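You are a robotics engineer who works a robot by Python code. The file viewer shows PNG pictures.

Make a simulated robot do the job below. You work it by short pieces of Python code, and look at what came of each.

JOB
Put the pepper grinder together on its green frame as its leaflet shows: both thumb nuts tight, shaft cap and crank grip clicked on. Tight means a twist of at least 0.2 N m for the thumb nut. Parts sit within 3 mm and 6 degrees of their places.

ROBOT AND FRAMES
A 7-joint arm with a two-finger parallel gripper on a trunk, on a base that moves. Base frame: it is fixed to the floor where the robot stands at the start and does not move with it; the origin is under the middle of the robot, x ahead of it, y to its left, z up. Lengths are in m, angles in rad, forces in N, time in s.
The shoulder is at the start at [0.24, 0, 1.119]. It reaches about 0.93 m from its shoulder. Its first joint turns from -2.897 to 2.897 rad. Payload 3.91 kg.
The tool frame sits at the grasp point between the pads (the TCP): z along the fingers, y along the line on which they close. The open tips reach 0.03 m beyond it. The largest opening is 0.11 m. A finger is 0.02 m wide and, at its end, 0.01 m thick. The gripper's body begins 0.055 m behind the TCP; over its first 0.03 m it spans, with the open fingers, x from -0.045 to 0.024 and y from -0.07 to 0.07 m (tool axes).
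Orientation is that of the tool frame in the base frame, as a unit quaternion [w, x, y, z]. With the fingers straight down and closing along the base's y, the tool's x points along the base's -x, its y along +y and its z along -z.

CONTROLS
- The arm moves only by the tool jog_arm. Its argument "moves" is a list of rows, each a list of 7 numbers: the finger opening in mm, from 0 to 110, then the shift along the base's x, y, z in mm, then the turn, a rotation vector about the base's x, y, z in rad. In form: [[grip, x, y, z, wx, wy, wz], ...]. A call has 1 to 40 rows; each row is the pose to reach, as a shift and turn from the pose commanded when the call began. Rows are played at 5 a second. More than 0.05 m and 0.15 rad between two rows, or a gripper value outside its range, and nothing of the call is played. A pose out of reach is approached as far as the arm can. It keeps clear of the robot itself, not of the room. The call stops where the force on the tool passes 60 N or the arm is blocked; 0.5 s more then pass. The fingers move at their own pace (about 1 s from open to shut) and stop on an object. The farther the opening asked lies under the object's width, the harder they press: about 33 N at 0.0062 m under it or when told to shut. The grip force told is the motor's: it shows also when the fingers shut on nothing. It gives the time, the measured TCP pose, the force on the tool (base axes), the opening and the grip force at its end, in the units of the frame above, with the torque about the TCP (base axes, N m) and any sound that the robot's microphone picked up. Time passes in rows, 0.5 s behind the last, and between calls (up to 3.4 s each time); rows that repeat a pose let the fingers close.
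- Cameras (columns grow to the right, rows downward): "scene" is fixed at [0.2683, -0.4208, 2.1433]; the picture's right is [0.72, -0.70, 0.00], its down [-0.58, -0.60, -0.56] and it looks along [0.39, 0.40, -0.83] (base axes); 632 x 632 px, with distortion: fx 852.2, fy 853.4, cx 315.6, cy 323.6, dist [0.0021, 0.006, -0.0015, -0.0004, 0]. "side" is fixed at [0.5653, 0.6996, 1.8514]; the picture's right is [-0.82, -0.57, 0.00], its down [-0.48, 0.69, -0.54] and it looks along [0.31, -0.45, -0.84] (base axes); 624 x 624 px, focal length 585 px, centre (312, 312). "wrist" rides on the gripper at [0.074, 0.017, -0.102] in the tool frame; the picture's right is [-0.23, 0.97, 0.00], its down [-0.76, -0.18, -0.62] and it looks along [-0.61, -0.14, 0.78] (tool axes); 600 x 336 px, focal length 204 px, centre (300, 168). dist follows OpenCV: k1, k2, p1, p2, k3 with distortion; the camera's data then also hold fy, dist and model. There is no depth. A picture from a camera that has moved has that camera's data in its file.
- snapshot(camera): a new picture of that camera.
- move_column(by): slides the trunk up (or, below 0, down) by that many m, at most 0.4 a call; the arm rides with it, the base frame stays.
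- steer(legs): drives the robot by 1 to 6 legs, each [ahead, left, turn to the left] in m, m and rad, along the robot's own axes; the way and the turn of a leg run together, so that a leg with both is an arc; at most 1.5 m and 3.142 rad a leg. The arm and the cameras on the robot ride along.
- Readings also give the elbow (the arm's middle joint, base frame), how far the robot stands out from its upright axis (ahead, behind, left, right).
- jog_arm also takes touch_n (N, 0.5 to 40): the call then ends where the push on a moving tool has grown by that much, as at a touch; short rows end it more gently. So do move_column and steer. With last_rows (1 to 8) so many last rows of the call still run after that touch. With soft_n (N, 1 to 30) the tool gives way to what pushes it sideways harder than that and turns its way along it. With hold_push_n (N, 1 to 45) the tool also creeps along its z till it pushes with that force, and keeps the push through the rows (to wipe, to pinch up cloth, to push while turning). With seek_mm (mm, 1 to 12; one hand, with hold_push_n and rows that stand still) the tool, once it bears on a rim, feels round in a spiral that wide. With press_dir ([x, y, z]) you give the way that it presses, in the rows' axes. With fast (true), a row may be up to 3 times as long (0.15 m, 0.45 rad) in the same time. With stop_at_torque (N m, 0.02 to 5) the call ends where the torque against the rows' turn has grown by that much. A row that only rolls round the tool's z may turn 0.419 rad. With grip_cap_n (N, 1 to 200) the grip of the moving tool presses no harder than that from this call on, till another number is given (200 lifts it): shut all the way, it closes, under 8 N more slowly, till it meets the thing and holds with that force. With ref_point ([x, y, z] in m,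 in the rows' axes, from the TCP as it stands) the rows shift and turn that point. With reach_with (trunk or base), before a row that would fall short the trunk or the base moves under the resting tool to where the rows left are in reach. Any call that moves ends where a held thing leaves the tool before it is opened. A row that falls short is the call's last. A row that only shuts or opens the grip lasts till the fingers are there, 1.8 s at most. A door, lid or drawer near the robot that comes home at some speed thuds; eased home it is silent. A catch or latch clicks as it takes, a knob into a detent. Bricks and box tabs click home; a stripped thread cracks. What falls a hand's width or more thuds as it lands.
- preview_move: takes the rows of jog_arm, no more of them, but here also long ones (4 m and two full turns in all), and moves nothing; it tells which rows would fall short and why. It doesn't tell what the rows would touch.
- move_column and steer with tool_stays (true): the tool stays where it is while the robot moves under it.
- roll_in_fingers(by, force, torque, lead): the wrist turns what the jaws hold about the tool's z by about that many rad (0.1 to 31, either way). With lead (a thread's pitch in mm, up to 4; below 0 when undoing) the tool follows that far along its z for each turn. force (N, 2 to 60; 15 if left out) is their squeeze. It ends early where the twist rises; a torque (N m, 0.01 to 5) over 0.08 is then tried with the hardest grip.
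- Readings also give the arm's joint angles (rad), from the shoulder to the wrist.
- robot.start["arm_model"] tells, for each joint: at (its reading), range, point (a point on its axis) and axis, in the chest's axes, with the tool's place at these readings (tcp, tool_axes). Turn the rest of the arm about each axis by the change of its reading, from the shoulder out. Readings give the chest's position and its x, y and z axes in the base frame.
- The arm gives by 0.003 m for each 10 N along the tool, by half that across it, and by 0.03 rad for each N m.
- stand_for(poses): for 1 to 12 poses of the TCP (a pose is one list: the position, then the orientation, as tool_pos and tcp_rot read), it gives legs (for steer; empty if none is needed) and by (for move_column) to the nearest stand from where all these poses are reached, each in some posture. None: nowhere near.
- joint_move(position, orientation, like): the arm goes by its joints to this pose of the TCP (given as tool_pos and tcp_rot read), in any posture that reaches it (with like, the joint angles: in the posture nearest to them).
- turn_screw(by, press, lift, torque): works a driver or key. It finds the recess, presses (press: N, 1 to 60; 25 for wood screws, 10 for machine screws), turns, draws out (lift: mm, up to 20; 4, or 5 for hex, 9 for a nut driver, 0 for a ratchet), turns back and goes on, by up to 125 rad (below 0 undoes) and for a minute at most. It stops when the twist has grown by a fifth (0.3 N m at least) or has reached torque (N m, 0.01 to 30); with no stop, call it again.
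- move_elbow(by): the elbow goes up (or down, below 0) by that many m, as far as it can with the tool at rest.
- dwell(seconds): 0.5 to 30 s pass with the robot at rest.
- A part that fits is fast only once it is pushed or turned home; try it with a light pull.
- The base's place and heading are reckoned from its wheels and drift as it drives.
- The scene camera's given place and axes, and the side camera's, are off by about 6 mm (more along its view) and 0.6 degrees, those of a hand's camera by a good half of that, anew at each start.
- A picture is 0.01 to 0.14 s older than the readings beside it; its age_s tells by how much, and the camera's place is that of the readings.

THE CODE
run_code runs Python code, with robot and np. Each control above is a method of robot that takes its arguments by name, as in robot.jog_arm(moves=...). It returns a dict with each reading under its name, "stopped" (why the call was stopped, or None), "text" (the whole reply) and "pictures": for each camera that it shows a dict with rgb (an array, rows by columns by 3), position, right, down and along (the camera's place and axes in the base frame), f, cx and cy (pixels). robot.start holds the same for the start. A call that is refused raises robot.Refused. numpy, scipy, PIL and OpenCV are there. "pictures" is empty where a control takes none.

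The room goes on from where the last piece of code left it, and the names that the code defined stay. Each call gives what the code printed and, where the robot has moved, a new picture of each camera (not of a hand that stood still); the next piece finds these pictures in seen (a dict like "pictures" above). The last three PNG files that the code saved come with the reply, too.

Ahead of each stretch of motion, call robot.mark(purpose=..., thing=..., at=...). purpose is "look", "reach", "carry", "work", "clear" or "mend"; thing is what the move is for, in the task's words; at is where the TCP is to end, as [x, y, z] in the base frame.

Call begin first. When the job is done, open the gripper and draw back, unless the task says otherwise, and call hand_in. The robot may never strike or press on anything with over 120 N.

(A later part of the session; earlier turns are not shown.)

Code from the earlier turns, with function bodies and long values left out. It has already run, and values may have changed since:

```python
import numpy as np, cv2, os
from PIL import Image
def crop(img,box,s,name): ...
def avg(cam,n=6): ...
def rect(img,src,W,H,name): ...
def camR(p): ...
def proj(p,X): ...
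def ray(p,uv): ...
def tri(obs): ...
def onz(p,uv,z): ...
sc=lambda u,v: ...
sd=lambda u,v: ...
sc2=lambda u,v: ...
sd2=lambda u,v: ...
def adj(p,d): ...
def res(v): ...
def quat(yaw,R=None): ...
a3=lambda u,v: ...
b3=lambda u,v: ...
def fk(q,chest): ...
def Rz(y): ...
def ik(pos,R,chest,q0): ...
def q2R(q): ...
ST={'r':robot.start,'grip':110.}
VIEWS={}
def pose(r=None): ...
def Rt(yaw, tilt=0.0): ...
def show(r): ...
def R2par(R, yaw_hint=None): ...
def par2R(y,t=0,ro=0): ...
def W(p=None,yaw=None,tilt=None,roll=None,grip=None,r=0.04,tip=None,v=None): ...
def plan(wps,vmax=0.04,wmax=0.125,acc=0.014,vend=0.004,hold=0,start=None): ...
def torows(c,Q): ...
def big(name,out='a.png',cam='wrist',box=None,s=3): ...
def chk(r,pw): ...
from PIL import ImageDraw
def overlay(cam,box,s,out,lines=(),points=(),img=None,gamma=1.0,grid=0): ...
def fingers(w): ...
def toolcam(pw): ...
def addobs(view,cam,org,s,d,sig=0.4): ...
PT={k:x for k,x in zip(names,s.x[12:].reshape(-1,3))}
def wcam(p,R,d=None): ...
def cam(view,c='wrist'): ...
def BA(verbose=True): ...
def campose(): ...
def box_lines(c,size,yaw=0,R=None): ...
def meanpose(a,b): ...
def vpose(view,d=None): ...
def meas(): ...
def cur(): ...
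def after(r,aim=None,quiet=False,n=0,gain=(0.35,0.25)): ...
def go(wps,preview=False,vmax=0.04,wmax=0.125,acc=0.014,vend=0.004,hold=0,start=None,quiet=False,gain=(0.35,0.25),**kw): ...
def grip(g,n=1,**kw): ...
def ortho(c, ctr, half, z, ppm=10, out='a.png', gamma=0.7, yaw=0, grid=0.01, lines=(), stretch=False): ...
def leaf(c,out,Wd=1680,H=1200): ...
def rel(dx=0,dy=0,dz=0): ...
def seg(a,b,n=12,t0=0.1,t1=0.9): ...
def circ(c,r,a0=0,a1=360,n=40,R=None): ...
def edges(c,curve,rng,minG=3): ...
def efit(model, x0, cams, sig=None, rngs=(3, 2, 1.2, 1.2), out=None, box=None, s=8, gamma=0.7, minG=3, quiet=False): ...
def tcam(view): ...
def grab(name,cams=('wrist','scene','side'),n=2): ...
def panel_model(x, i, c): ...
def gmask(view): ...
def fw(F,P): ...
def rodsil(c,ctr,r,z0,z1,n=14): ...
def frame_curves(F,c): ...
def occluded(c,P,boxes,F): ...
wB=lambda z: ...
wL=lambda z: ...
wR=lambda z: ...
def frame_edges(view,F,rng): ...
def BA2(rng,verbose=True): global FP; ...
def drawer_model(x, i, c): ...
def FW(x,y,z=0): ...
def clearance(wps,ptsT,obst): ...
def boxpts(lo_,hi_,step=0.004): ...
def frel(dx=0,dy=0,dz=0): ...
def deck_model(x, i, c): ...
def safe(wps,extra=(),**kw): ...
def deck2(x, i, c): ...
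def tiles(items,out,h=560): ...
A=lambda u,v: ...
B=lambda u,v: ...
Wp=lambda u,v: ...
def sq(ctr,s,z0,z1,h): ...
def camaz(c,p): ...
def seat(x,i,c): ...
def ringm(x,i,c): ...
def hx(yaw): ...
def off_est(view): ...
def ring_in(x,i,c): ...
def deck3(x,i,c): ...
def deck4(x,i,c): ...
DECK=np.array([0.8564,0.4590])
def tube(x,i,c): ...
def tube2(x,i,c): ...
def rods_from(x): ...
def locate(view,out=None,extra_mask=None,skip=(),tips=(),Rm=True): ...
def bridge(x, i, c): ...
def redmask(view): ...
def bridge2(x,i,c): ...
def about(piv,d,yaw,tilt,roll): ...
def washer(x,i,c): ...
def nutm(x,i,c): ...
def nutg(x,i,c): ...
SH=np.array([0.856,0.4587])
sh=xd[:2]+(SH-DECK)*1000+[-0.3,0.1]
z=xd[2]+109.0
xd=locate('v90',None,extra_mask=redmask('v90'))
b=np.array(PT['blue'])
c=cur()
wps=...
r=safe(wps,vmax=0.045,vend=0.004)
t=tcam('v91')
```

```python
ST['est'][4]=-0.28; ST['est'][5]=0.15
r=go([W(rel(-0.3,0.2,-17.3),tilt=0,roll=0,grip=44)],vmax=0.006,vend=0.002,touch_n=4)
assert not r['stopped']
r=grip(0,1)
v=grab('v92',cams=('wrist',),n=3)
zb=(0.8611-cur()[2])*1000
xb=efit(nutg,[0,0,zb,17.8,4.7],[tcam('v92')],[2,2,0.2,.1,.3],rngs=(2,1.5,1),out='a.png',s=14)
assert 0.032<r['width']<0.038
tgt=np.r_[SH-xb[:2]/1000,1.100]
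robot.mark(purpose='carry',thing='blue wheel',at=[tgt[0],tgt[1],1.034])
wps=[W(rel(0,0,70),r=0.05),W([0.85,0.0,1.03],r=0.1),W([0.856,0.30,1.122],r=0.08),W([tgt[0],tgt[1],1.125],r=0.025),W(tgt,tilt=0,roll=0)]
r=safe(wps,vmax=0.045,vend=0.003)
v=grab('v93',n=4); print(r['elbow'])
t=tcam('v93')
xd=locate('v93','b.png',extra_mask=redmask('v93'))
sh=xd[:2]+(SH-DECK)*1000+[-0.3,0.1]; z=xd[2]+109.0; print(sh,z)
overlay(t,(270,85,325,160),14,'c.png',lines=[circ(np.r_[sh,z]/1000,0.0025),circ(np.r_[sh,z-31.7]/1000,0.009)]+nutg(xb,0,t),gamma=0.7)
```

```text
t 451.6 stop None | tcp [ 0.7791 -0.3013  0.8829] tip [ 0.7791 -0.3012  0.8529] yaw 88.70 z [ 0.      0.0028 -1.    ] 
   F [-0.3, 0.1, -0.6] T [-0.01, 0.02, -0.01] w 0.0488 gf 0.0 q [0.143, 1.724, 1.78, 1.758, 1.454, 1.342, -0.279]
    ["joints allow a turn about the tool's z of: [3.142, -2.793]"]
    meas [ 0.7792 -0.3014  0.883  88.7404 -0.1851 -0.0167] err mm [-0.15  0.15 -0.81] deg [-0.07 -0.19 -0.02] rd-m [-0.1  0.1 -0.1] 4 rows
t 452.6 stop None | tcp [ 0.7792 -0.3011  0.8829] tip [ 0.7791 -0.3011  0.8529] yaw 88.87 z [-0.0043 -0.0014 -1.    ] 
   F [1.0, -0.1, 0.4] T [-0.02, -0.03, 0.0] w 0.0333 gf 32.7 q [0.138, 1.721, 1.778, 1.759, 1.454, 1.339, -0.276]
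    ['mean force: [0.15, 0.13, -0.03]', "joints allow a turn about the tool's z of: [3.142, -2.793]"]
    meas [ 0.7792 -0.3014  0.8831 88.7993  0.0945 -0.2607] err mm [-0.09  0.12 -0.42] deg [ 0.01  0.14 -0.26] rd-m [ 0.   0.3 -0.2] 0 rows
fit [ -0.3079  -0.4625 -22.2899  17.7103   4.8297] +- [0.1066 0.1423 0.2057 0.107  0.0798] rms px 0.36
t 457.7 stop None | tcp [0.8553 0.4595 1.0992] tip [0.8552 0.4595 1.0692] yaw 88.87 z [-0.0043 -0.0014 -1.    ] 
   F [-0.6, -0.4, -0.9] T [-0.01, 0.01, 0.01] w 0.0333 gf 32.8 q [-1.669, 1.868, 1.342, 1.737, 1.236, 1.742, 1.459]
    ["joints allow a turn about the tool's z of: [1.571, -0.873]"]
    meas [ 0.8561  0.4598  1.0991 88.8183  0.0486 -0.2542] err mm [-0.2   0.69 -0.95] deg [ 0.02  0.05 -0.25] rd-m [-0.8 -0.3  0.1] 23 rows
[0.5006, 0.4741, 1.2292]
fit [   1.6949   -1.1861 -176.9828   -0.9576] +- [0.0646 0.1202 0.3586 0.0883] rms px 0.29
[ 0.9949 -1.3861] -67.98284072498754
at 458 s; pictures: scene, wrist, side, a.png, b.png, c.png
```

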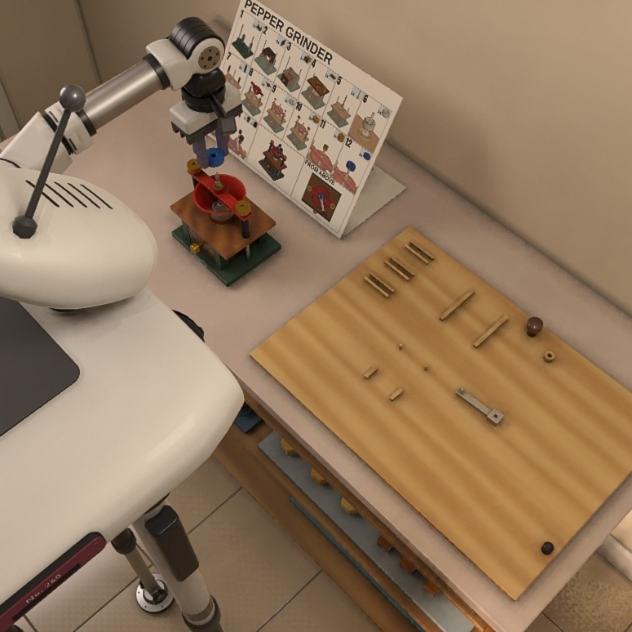

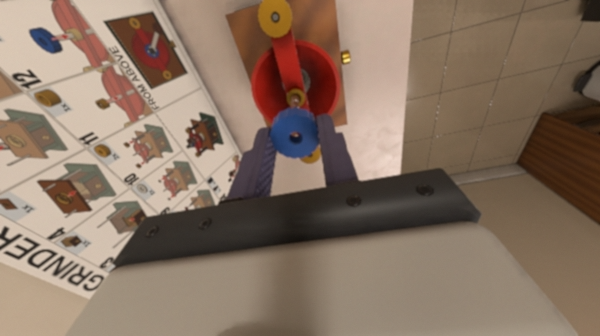

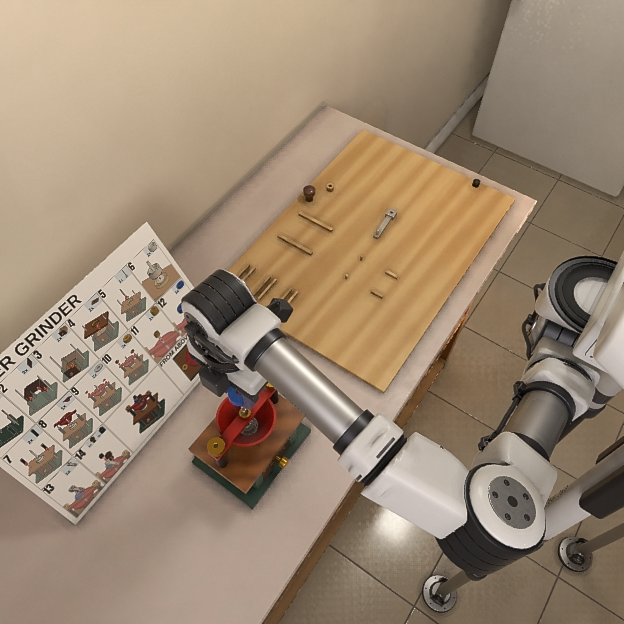

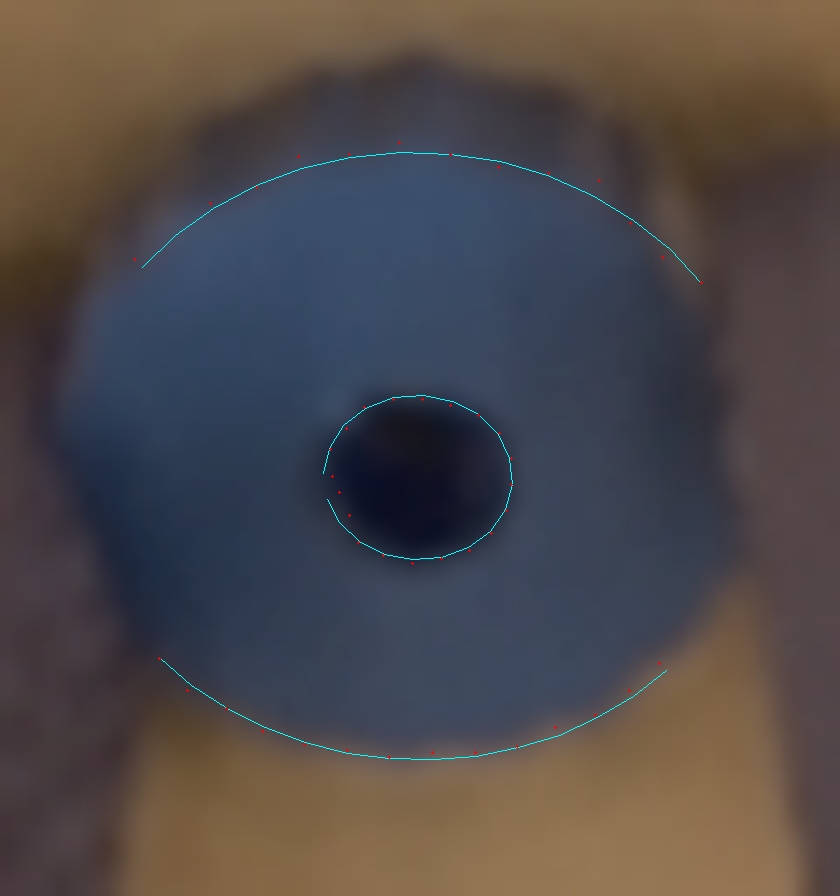

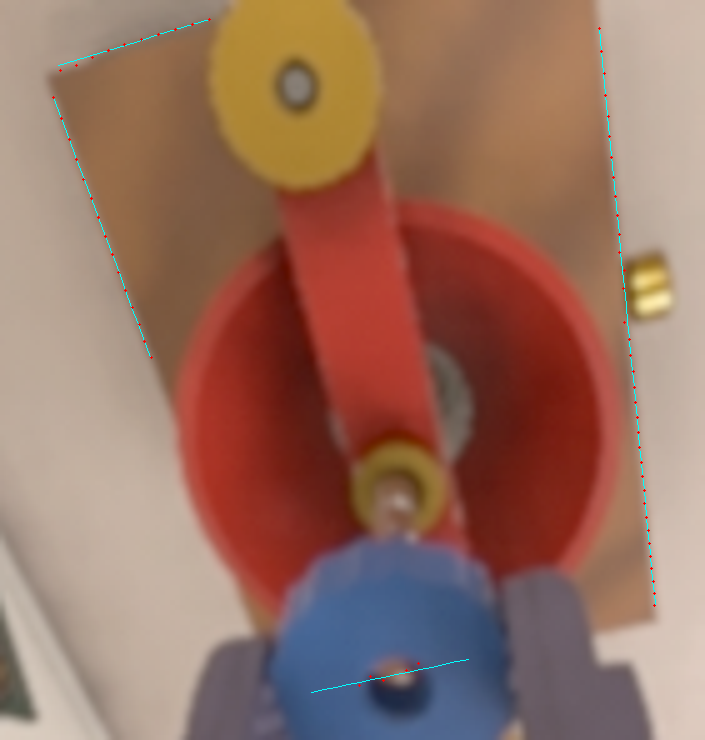

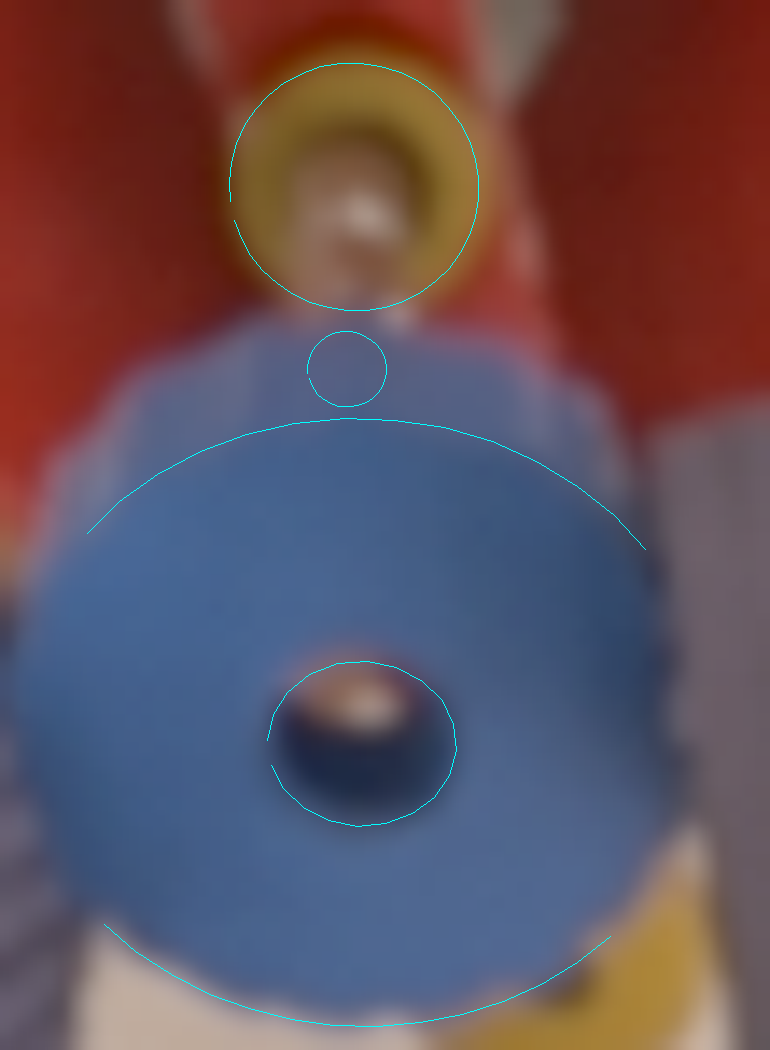

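```python
r=go([W(rel(0.9,-0.8,-29),r=0.003,v=0.012),W(rel(0.9,-0.8,-50.5),v=0.005)],vmax=0.012,vend=0.002,touch_n=4)
v=grab('v94',cams=('wrist',),n=3)
t=tcam('v94')
def bluemask(view):
    g=VIEWS[view]['wrist']['rgb'].astype(float); m=(g[...,2]>1.15*g[...,0]+5).astype(np.uint8)
    m=cv2.morphologyEx(m,cv2.MORPH_CLOSE,np.ones((17,17),np.uint8)); return cv2.dilate(m,np.ones((7,7),np.uint8))>0
xd=locate('v94',None,extra_mask=redmask('v94')|bluemask('v94'))
sh=xd[:2]+(SH-DECK)*1000+[-0.3,0.1]; z=xd[2]+109.0; print(sh,z)
overlay(t,(275,100,320,160),16,'a.png',lines=[circ(np.r_[sh,z]/1000,0.0025)]+nutg(xb,0,t),gamma=0.7)
```

```text
t 460.1 stop None | tcp [0.8581 0.4593 1.0492] tip [0.858  0.4593 1.0192] yaw 88.87 z [-0.0043 -0.0014 -1.    ] 
   F [0.1, -0.3, 0.2] T [0.0, 0.04, 0.0] w 0.0333 gf 33.2 q [-1.674, 1.805, 1.41, 1.796, 1.304, 1.676, 1.436]
    ["joints allow a turn about the tool's z of: [1.571, -1.571]"]
    meas [ 0.8576  0.4586  1.0491 88.805   0.1202 -0.2919] err mm [ 0.47  0.02 -0.07] deg [ 0.    0.11 -0.23] rd-m [0.5 0.7 0.1] 7 rows
fit [   0.1542   -0.0961 -127.3193   -0.9989] +- [0.0606 0.1151 0.2451 0.0786] rms px 0.25
[-0.5458 -0.2961] -18.31928862394706
at 460 s; pictures: scene, wrist, side, a.png
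```

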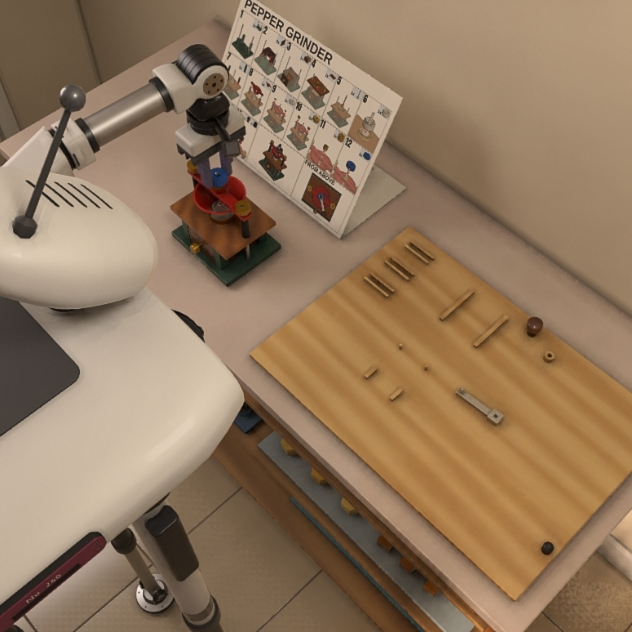

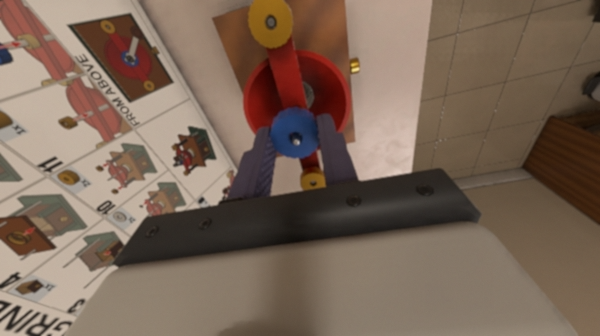

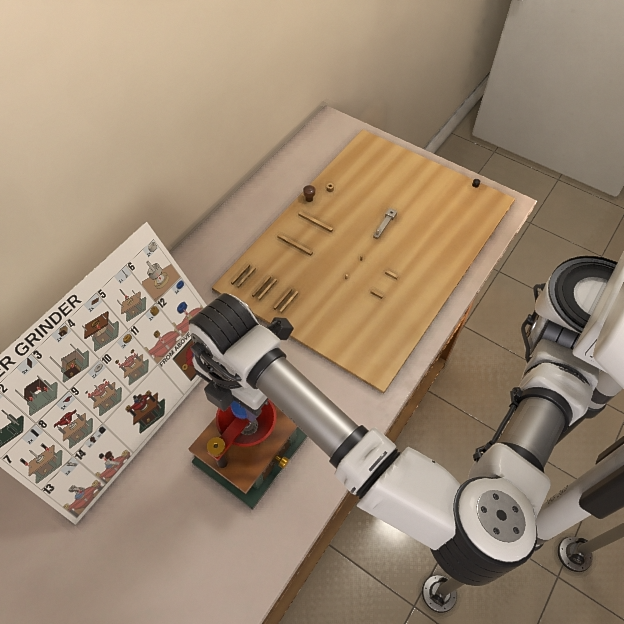

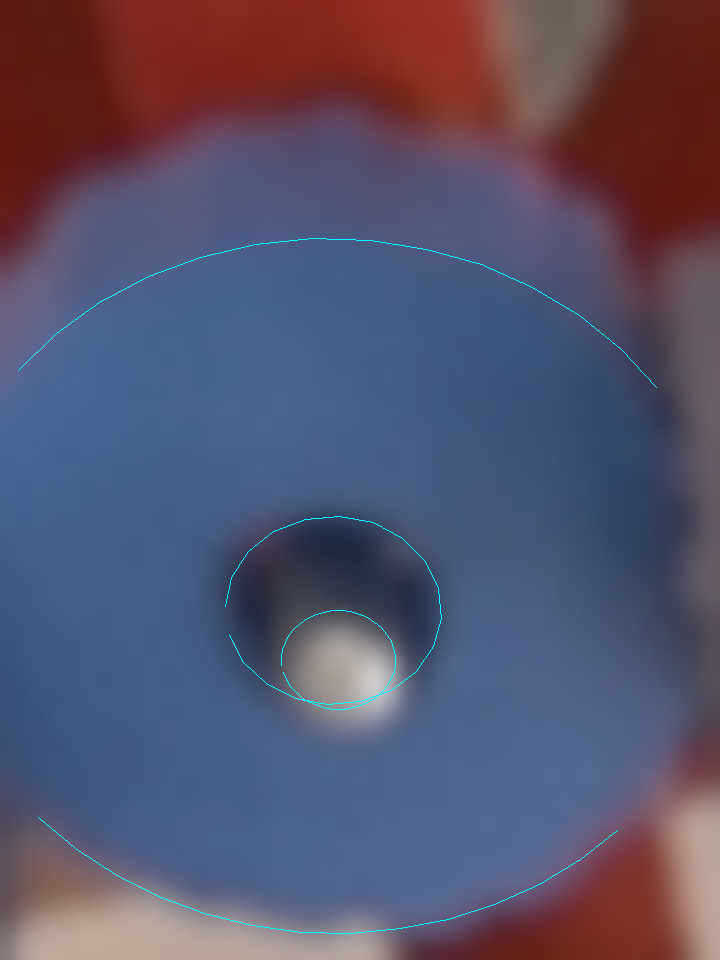

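```python
r=go([W(rel(-0.55,0.55,-1.5),r=0.001,v=0.002),W(rel(-0.55,0.55,-5),r=0.001,v=0.002),W(rel(-0.55,0.55,-17.5))],vmax=0.003,vend=0.002,touch_n=4)
v=grab('v95',cams=('wrist',),n=4)
t=tcam('v95')
xd=locate('v95',None,extra_mask=redmask('v95')|bluemask('v95'))
print('bush top',xd[2]+77.3, xd[:2]+(SH-DECK)*1000+[-0.3,0.1])
overlay(t,(270,105,325,175),14,'a.png',gamma=0.7)
```

```text
t 461.9 stop None | tcp [0.8579 0.4595 1.034 ] tip [0.8577 0.4595 1.004 ] yaw 88.87 z [-0.0057  0.0001 -1.    ] 
   F [0.3, -0.5, 2.0] T [-0.03, 0.04, 0.01] w 0.0331 gf 32.3 q [-1.679, 1.784, 1.435, 1.815, 1.328, 1.653, 1.431]
    ["joints allow a turn about the tool's z of: [1.571, -1.92]"]
    meas [ 0.8578  0.4589  1.0335 88.7631 -0.0099 -0.3227] err mm [ 1.03 -0.29  1.82] deg [-0.04 -0.05 -0.2 ] rd-m [0.1 0.6 0.5] 7 rows
fit [   0.5836    0.2938 -110.8798   -0.9622] +- [0.0546 0.123  0.2108 0.0725] rms px 0.30
bush top -33.57975619803693 [-0.1164  0.0938]
at 462 s; pictures: scene, wrist, side, a.png
```

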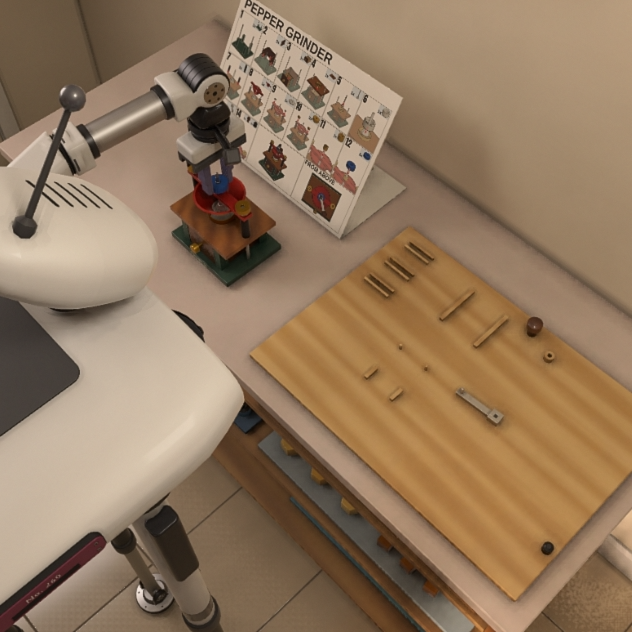

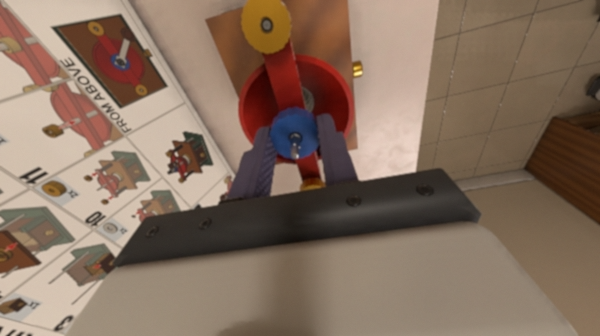

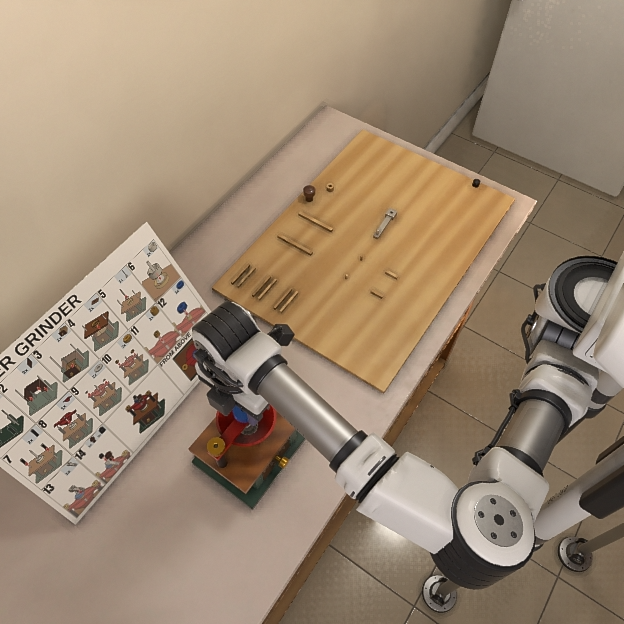

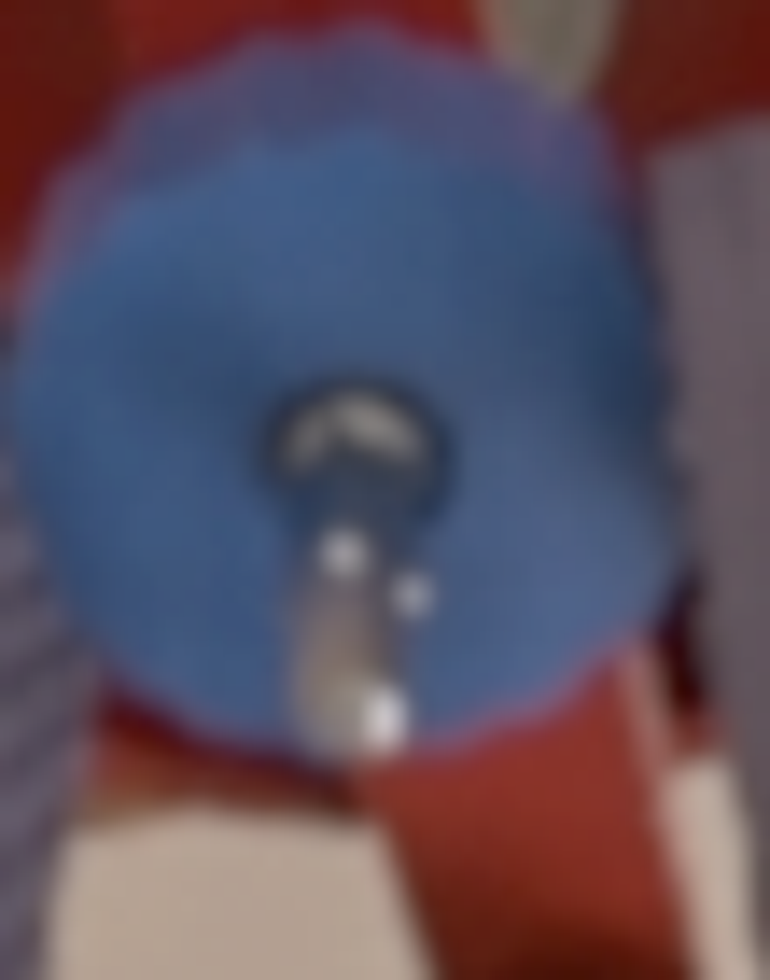

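```python
t=tcam('v95')
def peak(view,uv,r=2):
    g=VIEWS[view]['wrist']['rgb'].astype(float)[...,:2].mean(2); u,v=int(uv[0]),int(uv[1])
    q=g[v-r:v+r+1,u-r:u+r+1]; q=np.clip(q-(q.max()+np.median(q))/2,0,None); Y,X=np.mgrid[v-r:v+r+1,u-r:u+r+1]
    return np.array([(q*X).sum(),(q*Y).sum()])/q.sum()+0.5
for vw,a,b,z in (('v95',(270+342/14,105+552/14),(270+410/14,105+597/14),-0.011),('v89',(275+315/16,100+535/16),(275+388/16,100+597/16),-0.0265)):
    t=tcam(vw); A=onz(t,peak(vw,a),z)*1000; B=onz(t,peak(vw,b),z)*1000; d=B-A
    print(vw,A,B,np.linalg.norm(d),np.degrees(np.arctan2(d[1],d[0]))%90)
overlay(tcam('v95'),(45,0,175,120),8,'a.png',gamma=0.8)
overlay(cam('v93','scene'),(290,165,350,230),16,'b.png',gamma=0.8)
ortho(tcam('v95'),[0,0],0.012,-0.0225,ppm=40,out='c.png',grid=0.005)
```

```text
v95 [ -0.0878  -2.2552 -11.    ] [ -2.671    0.7847 -11.    ] 3.989227449042379 40.356943914731914
v89 [  0.2928  -2.3382 -26.5   ] [ -2.4007   1.7971 -26.5   ] 4.935205194821887 33.07798954376612
at 462 s; pictures: a.png, b.png, c.png
```

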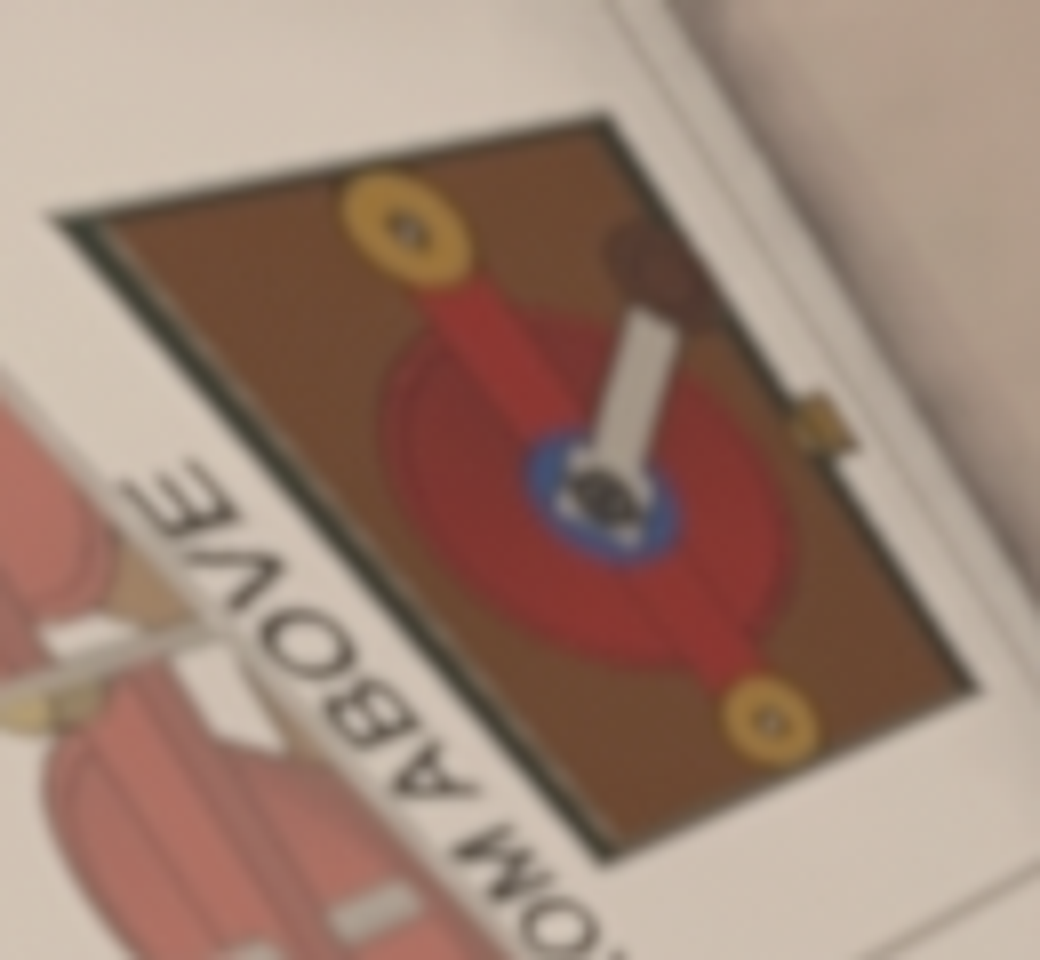

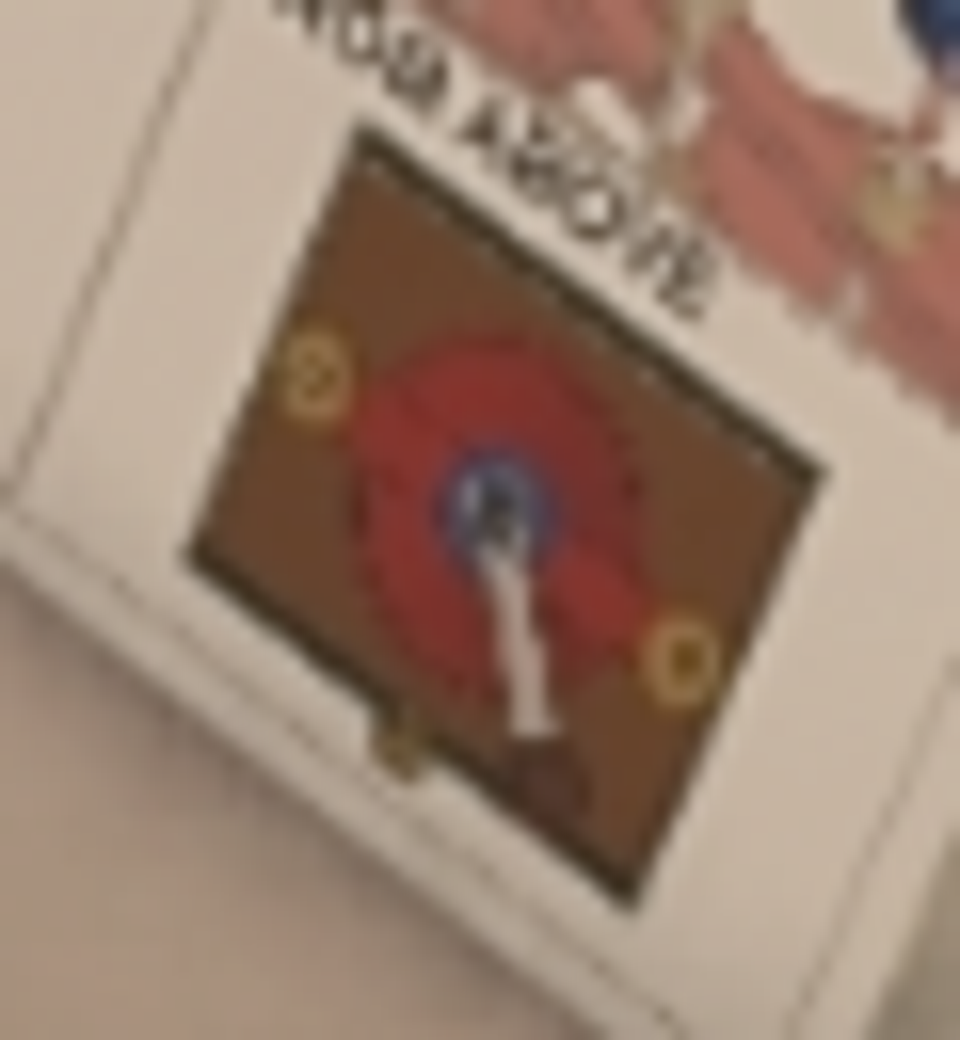

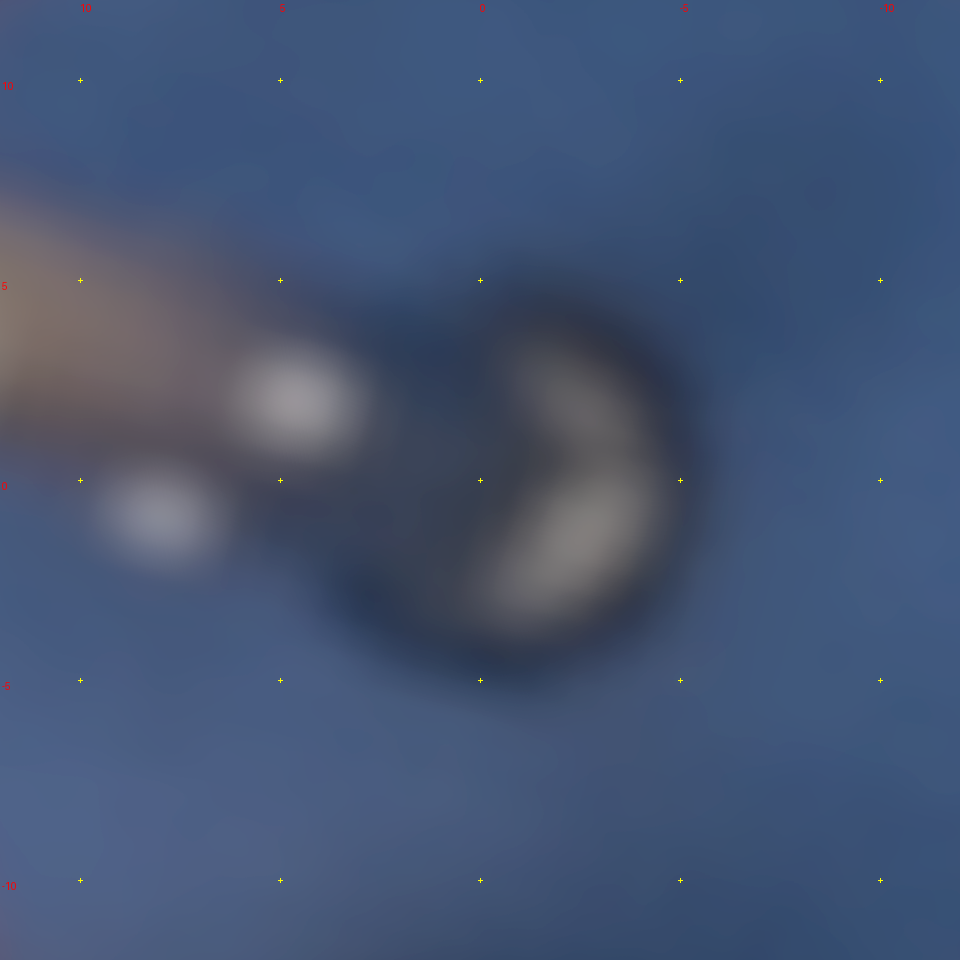

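```python
def rectify(c,pts,out):
    # pts: back-right, front-right, front-left, back-left corners of the green base in the picture
    dst=np.float32([[84.3,66.5],[84.3,-66.5],[-84.3,-66.5],[-84.3,66.5]])
    S=5; D=np.float32([[500+S*a,450-S*b] for a,b in dst])
    H=cv2.getPerspectiveTransform(np.float32(pts)-0.5,D)
    im=cv2.warpPerspective(c['rgb'],H,(1000,900),flags=cv2.INTER_CUBIC)
    I=Image.fromarray((255*(im/255.)**0.8).astype(np.uint8)); d=ImageDraw.Draw(I)
    for a in (40,45,50,55):
        d.line([(500+60*S*np.cos(np.radians(a)),450+60*S*np.sin(np.radians(a))),(500+90*S*np.cos(np.radians(a)),450+90*S*np.sin(np.radians(a)))],fill=(0,255,255)); d.text((500+92*S*np.cos(np.radians(a)),450+92*S*np.sin(np.radians(a))),str(a),fill=(0,0,0))
    I.save(out); return im
p=[(45+u/8,v/8) for u,v in [(52,215),(605,113),(980,690),(605,865)]]
im1=rectify(tcam('v95'),p,'a.png')
p2=[(290+u/16,165+v/16) for u,v in [(830,470),(632,910),(185,555),(360,122)]]
im2=rectify(cam('v93','scene'),p2,'b.png')
for im in (im1,im2):
    g=im.astype(float); Y,X=np.mgrid[:900,:1000]; x_=(X-500)/5; y_=(Y-450)/5
    m=(g[...,2]>95)&(g[...,1]>105)&(np.hypot(x_,y_)>22)&(np.hypot(x_,y_)<55)&(x_>5)&(y_>5)
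    P=np.c_[x_[m],y_[m]]; mu=P.mean(0); w,V=np.linalg.eigh(np.cov(P.T)); print(mu,np.degrees(np.arctan2(mu[1],mu[0])),np.degrees(np.arctan2(V[1,1],V[0,1]))%180)
# metric check: the leaflet plane's own aspect from nuts and bowl
```

```text
[24.4871 29.5269] 50.330532627783754 50.91965694826308
[25.7989 29.4803] 48.810086222965275 52.032464056342526
at 462 s; pictures: a.png, b.png
```

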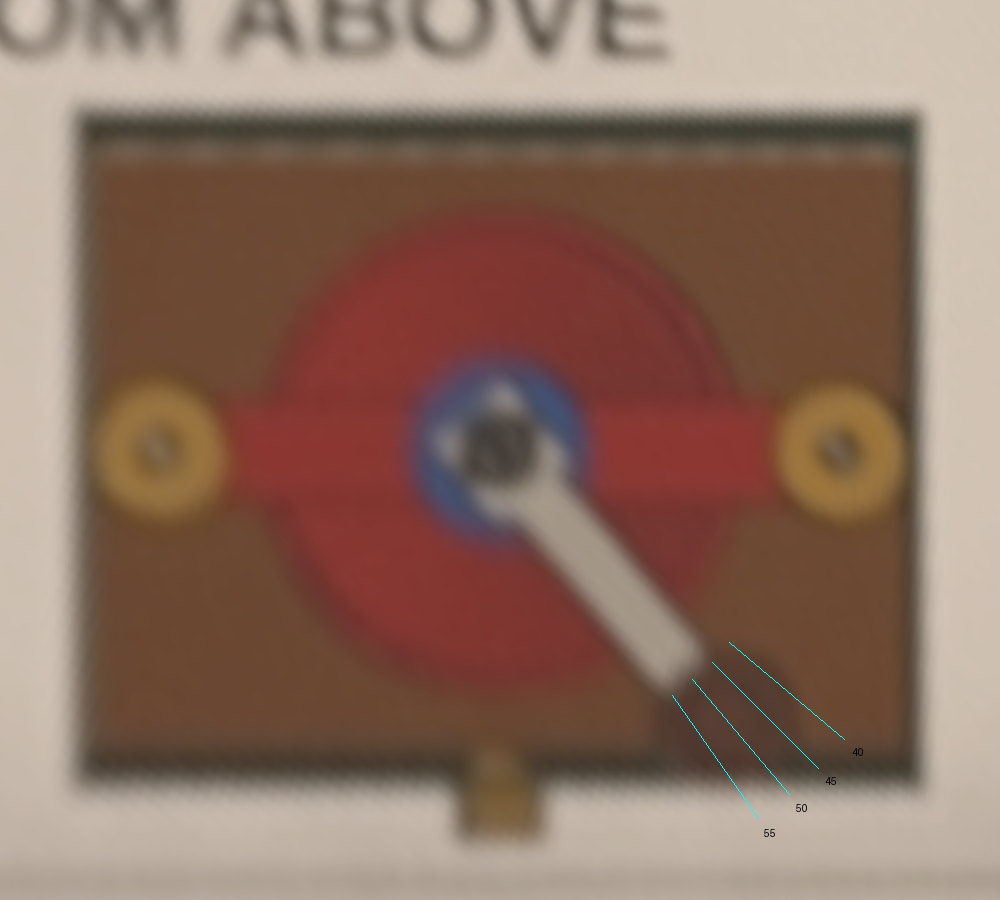

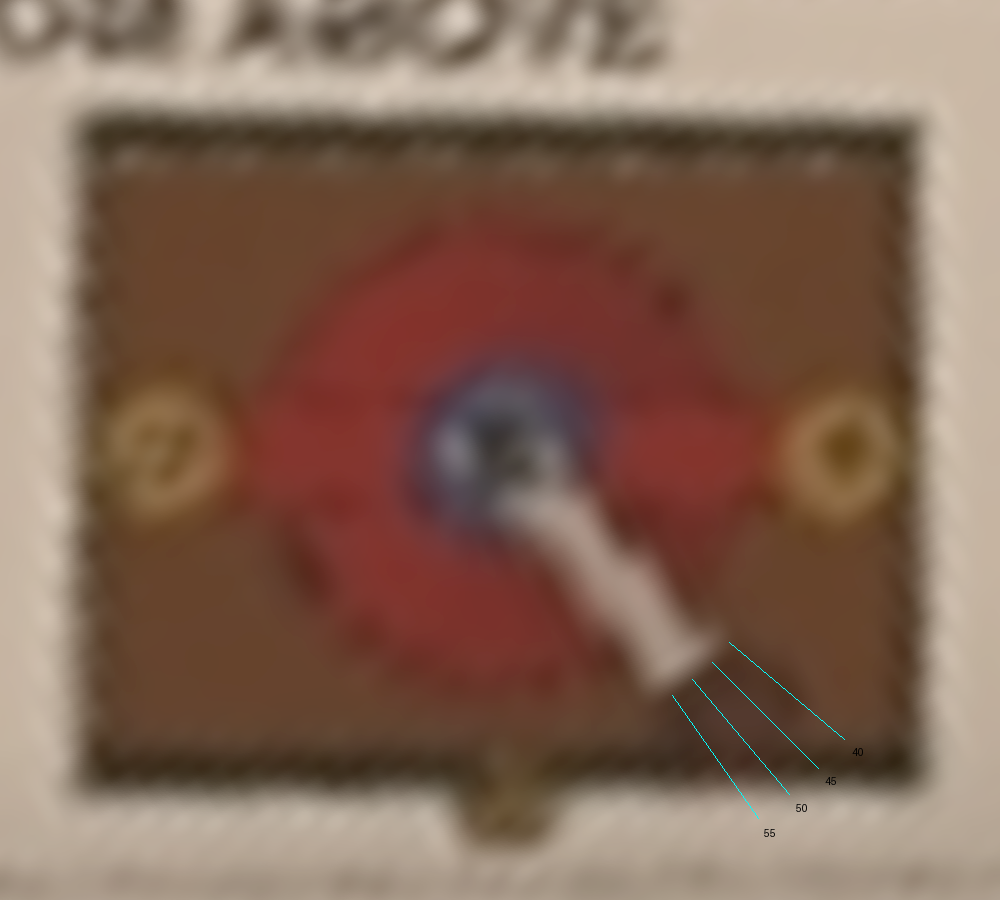

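```python
robot.mark(purpose='clear',thing='blue wheel',at=list(rel(0,0,60)))
r=grip(45,1)
v=grab('v96',cams=('wrist',),n=6)
b=np.array(PT['crankhole'])
robot.mark(purpose='reach',thing='crank',at=[b[0],b[1],0.8835])
c=cur()
wps=[W([c[0],c[1],1.105],r=0.03),W([0.87,0.28,1.105],grip=34,tilt=0,roll=0,r=0.10),W([b[0],b[1],0.975],yaw=94,r=0.05),W([b[0],b[1],0.900])]
r=safe(wps,vmax=0.045,vend=0.004)
v=grab('v97',n=4); print(r['elbow'])
t=tcam('v97')
overlay(t,(255,90,345,195),10,'a.png',gamma=0.8)
ortho(t,[0,0],0.018,0.8602-meas()[2],ppm=25,out='b.png',grid=0.005)
```

```text
t 462.7 stop None | tcp [0.8567 0.4592 1.0333] tip [0.8565 0.4592 1.0033] yaw 88.87 z [-0.0057  0.0001 -1.    ] 
   F [0.8, 0.1, -0.4] T [0.0, -0.03, -0.01] w 0.0452 gf 0.0 q [-1.679, 1.784, 1.436, 1.815, 1.33, 1.653, 1.431]
    ['mean force: [-0.15, 0.11, 0.76]', "joints allow a turn about the tool's z of: [1.571, -1.92]"]
    meas [ 0.8566  0.4587  1.0324 88.7918  0.0583 -0.318 ] err mm [-0.51 -0.4   0.15] deg [-0.    0.03 -0.15] rd-m [0.1 0.5 0.9] 0 rows
t 467.1 stop None | tcp [ 0.9289 -0.1499  0.9003] tip [ 0.929  -0.1499  0.8703] yaw 94.21 z [ 0.0042  0.0016 -1.    ] 
   F [-1.1, 0.0, 0.3] T [0.04, 0.02, 0.01] w 0.0339 gf 0.1 q [-0.284, 1.745, 1.758, 1.766, 1.436, 1.356, 0.045]
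    ["joints allow a turn about the tool's z of: [2.967, -3.142]"]
    meas [ 0.9291 -0.15    0.9001 94.1355 -0.0405  0.2146] err mm [-1.12  0.07  0.13] deg [ 0.14 -0.04  0.21] rd-m [-0.2  0.1  0.2] 20 rows
[0.8529, 0.1958, 1.1758]
at 467 s; pictures: scene, wrist, side, a.png, b.png
```

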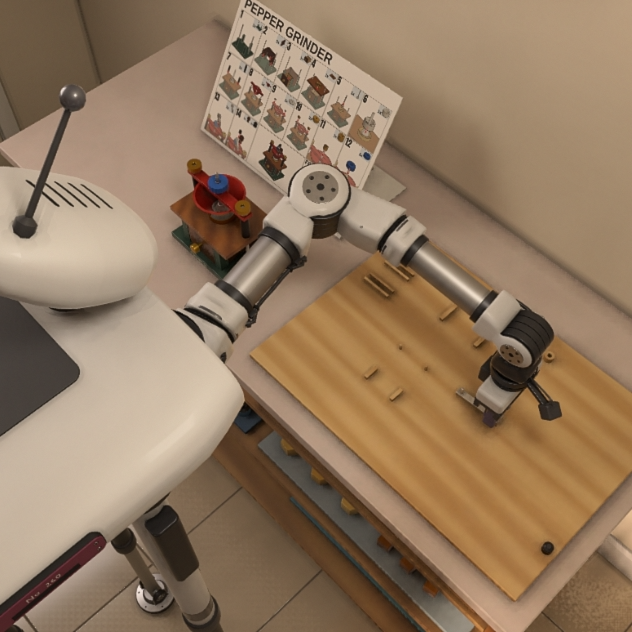

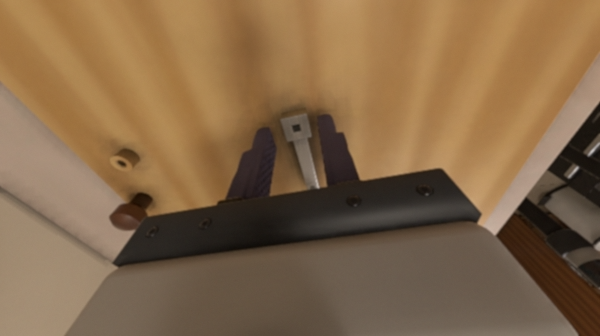

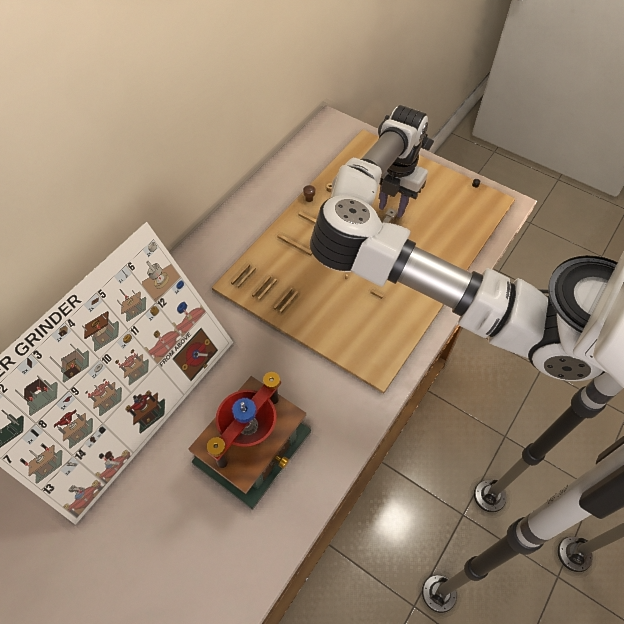

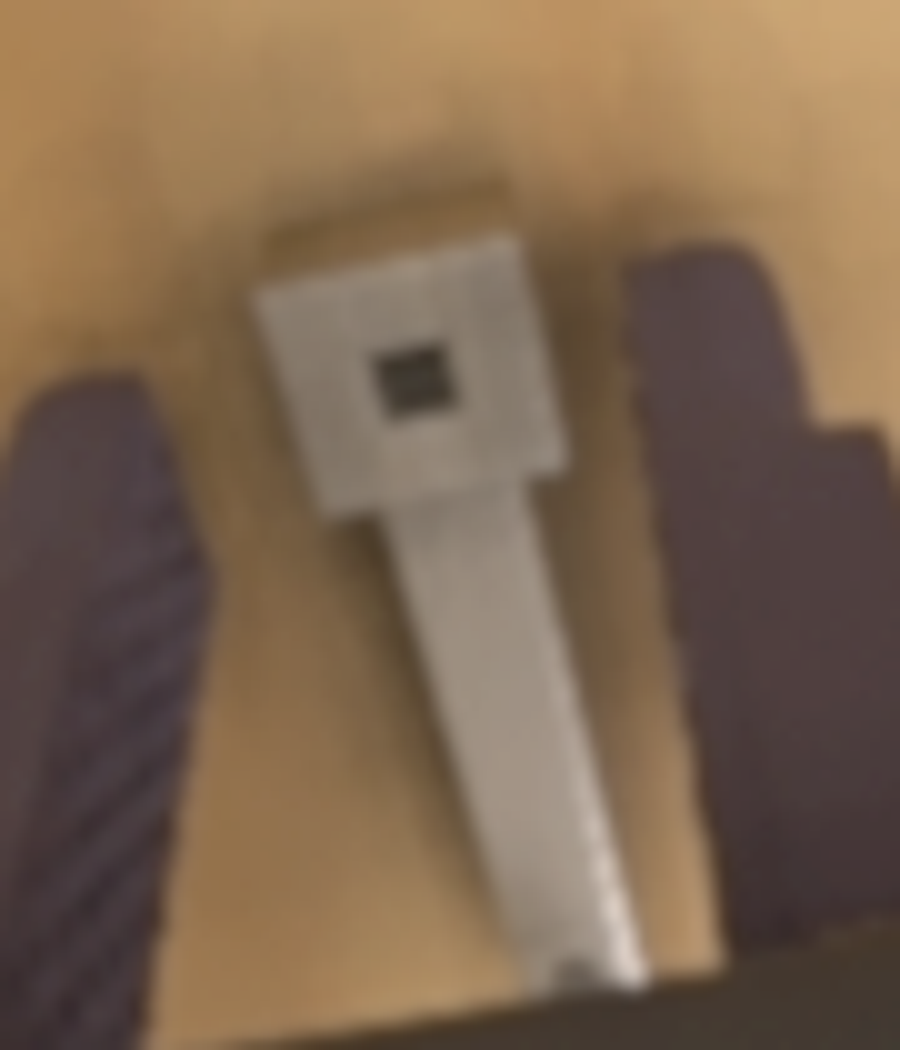

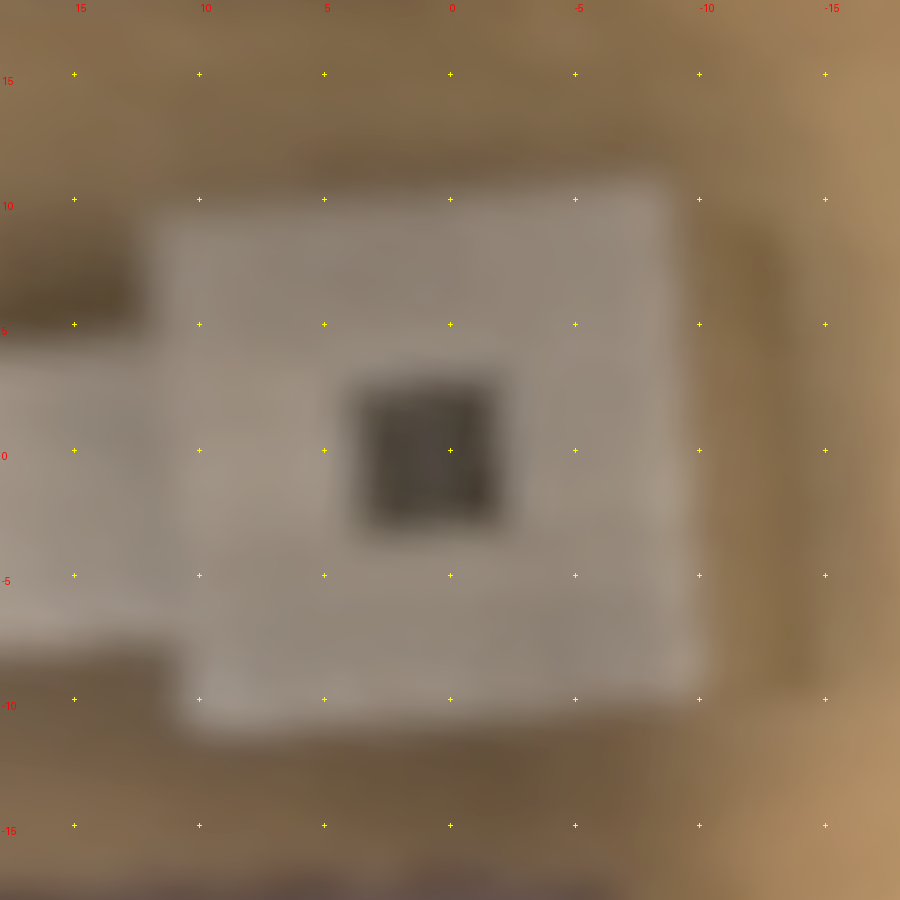

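```python
def sq(o,a,h,n=8,t0=.15,t1=.85,sides=(0,1,2,3)):
    R=Rz(np.radians(h)); C=[np.array(o)+R@np.array([sx*a/2,sy*a/2,0]) for sx,sy in((1,-1),(1,1),(-1,1),(-1,-1))]
    return [seg(C[k],C[(k+1)%4],n,t0,t1) for k in sides]
def hubm(x,i,c):
    o=x[:3]/1000; return sq(o,x[4]/1000,x[3],10,sides=(1,2,3))+sq(o,x[5]/1000,x[3],4,.25,.75)
t=tcam('v97')
xh=efit(hubm,[-0.3,0.8,(0.8602-meas()[2])*1000,94,21,6.2],[t],[2,2,.5,2,1,.5],rngs=(2,1.5,1),out='a.png',s=16)
x0=np.r_[vpose('v97')[0]*1000+xh[:3],xh[3:]]
cs=[cam('v97'),cam('v57'),cam('v69'),cam('v71'),cam('v93','scene'),cam('v93','side')]
xx=efit(hubm,x0,cs,[2,2,2,2,1,.5],rngs=(2,1.5,1),out='b.png',s=8)
ims=[overlay(cam('v69'),(312,120,432,180),9,None,gamma=0.8),overlay(cam('v57'),(155,90,275,210),6,None,gamma=0.8)]
O=Image.new('RGB',(1080,1260)); O.paste(ims[0],(0,0)); O.paste(ims[1],(0,540)); O.save('c.png')
```

```text
fit [ -0.3272   0.8713 -39.9473  94.0442  20.816    5.8913] +- [0.0717 0.2646 0.495  0.5756 0.1317 0.1394] rms px 0.09
fit [ 929.3775 -149.4739  860.8847   94.0051   20.3841    5.7177] +- [0.0501 0.054  0.0548 0.5567 0.1041 0.1021] rms px 0.44
at 467 s; pictures: a.png, c.png
```

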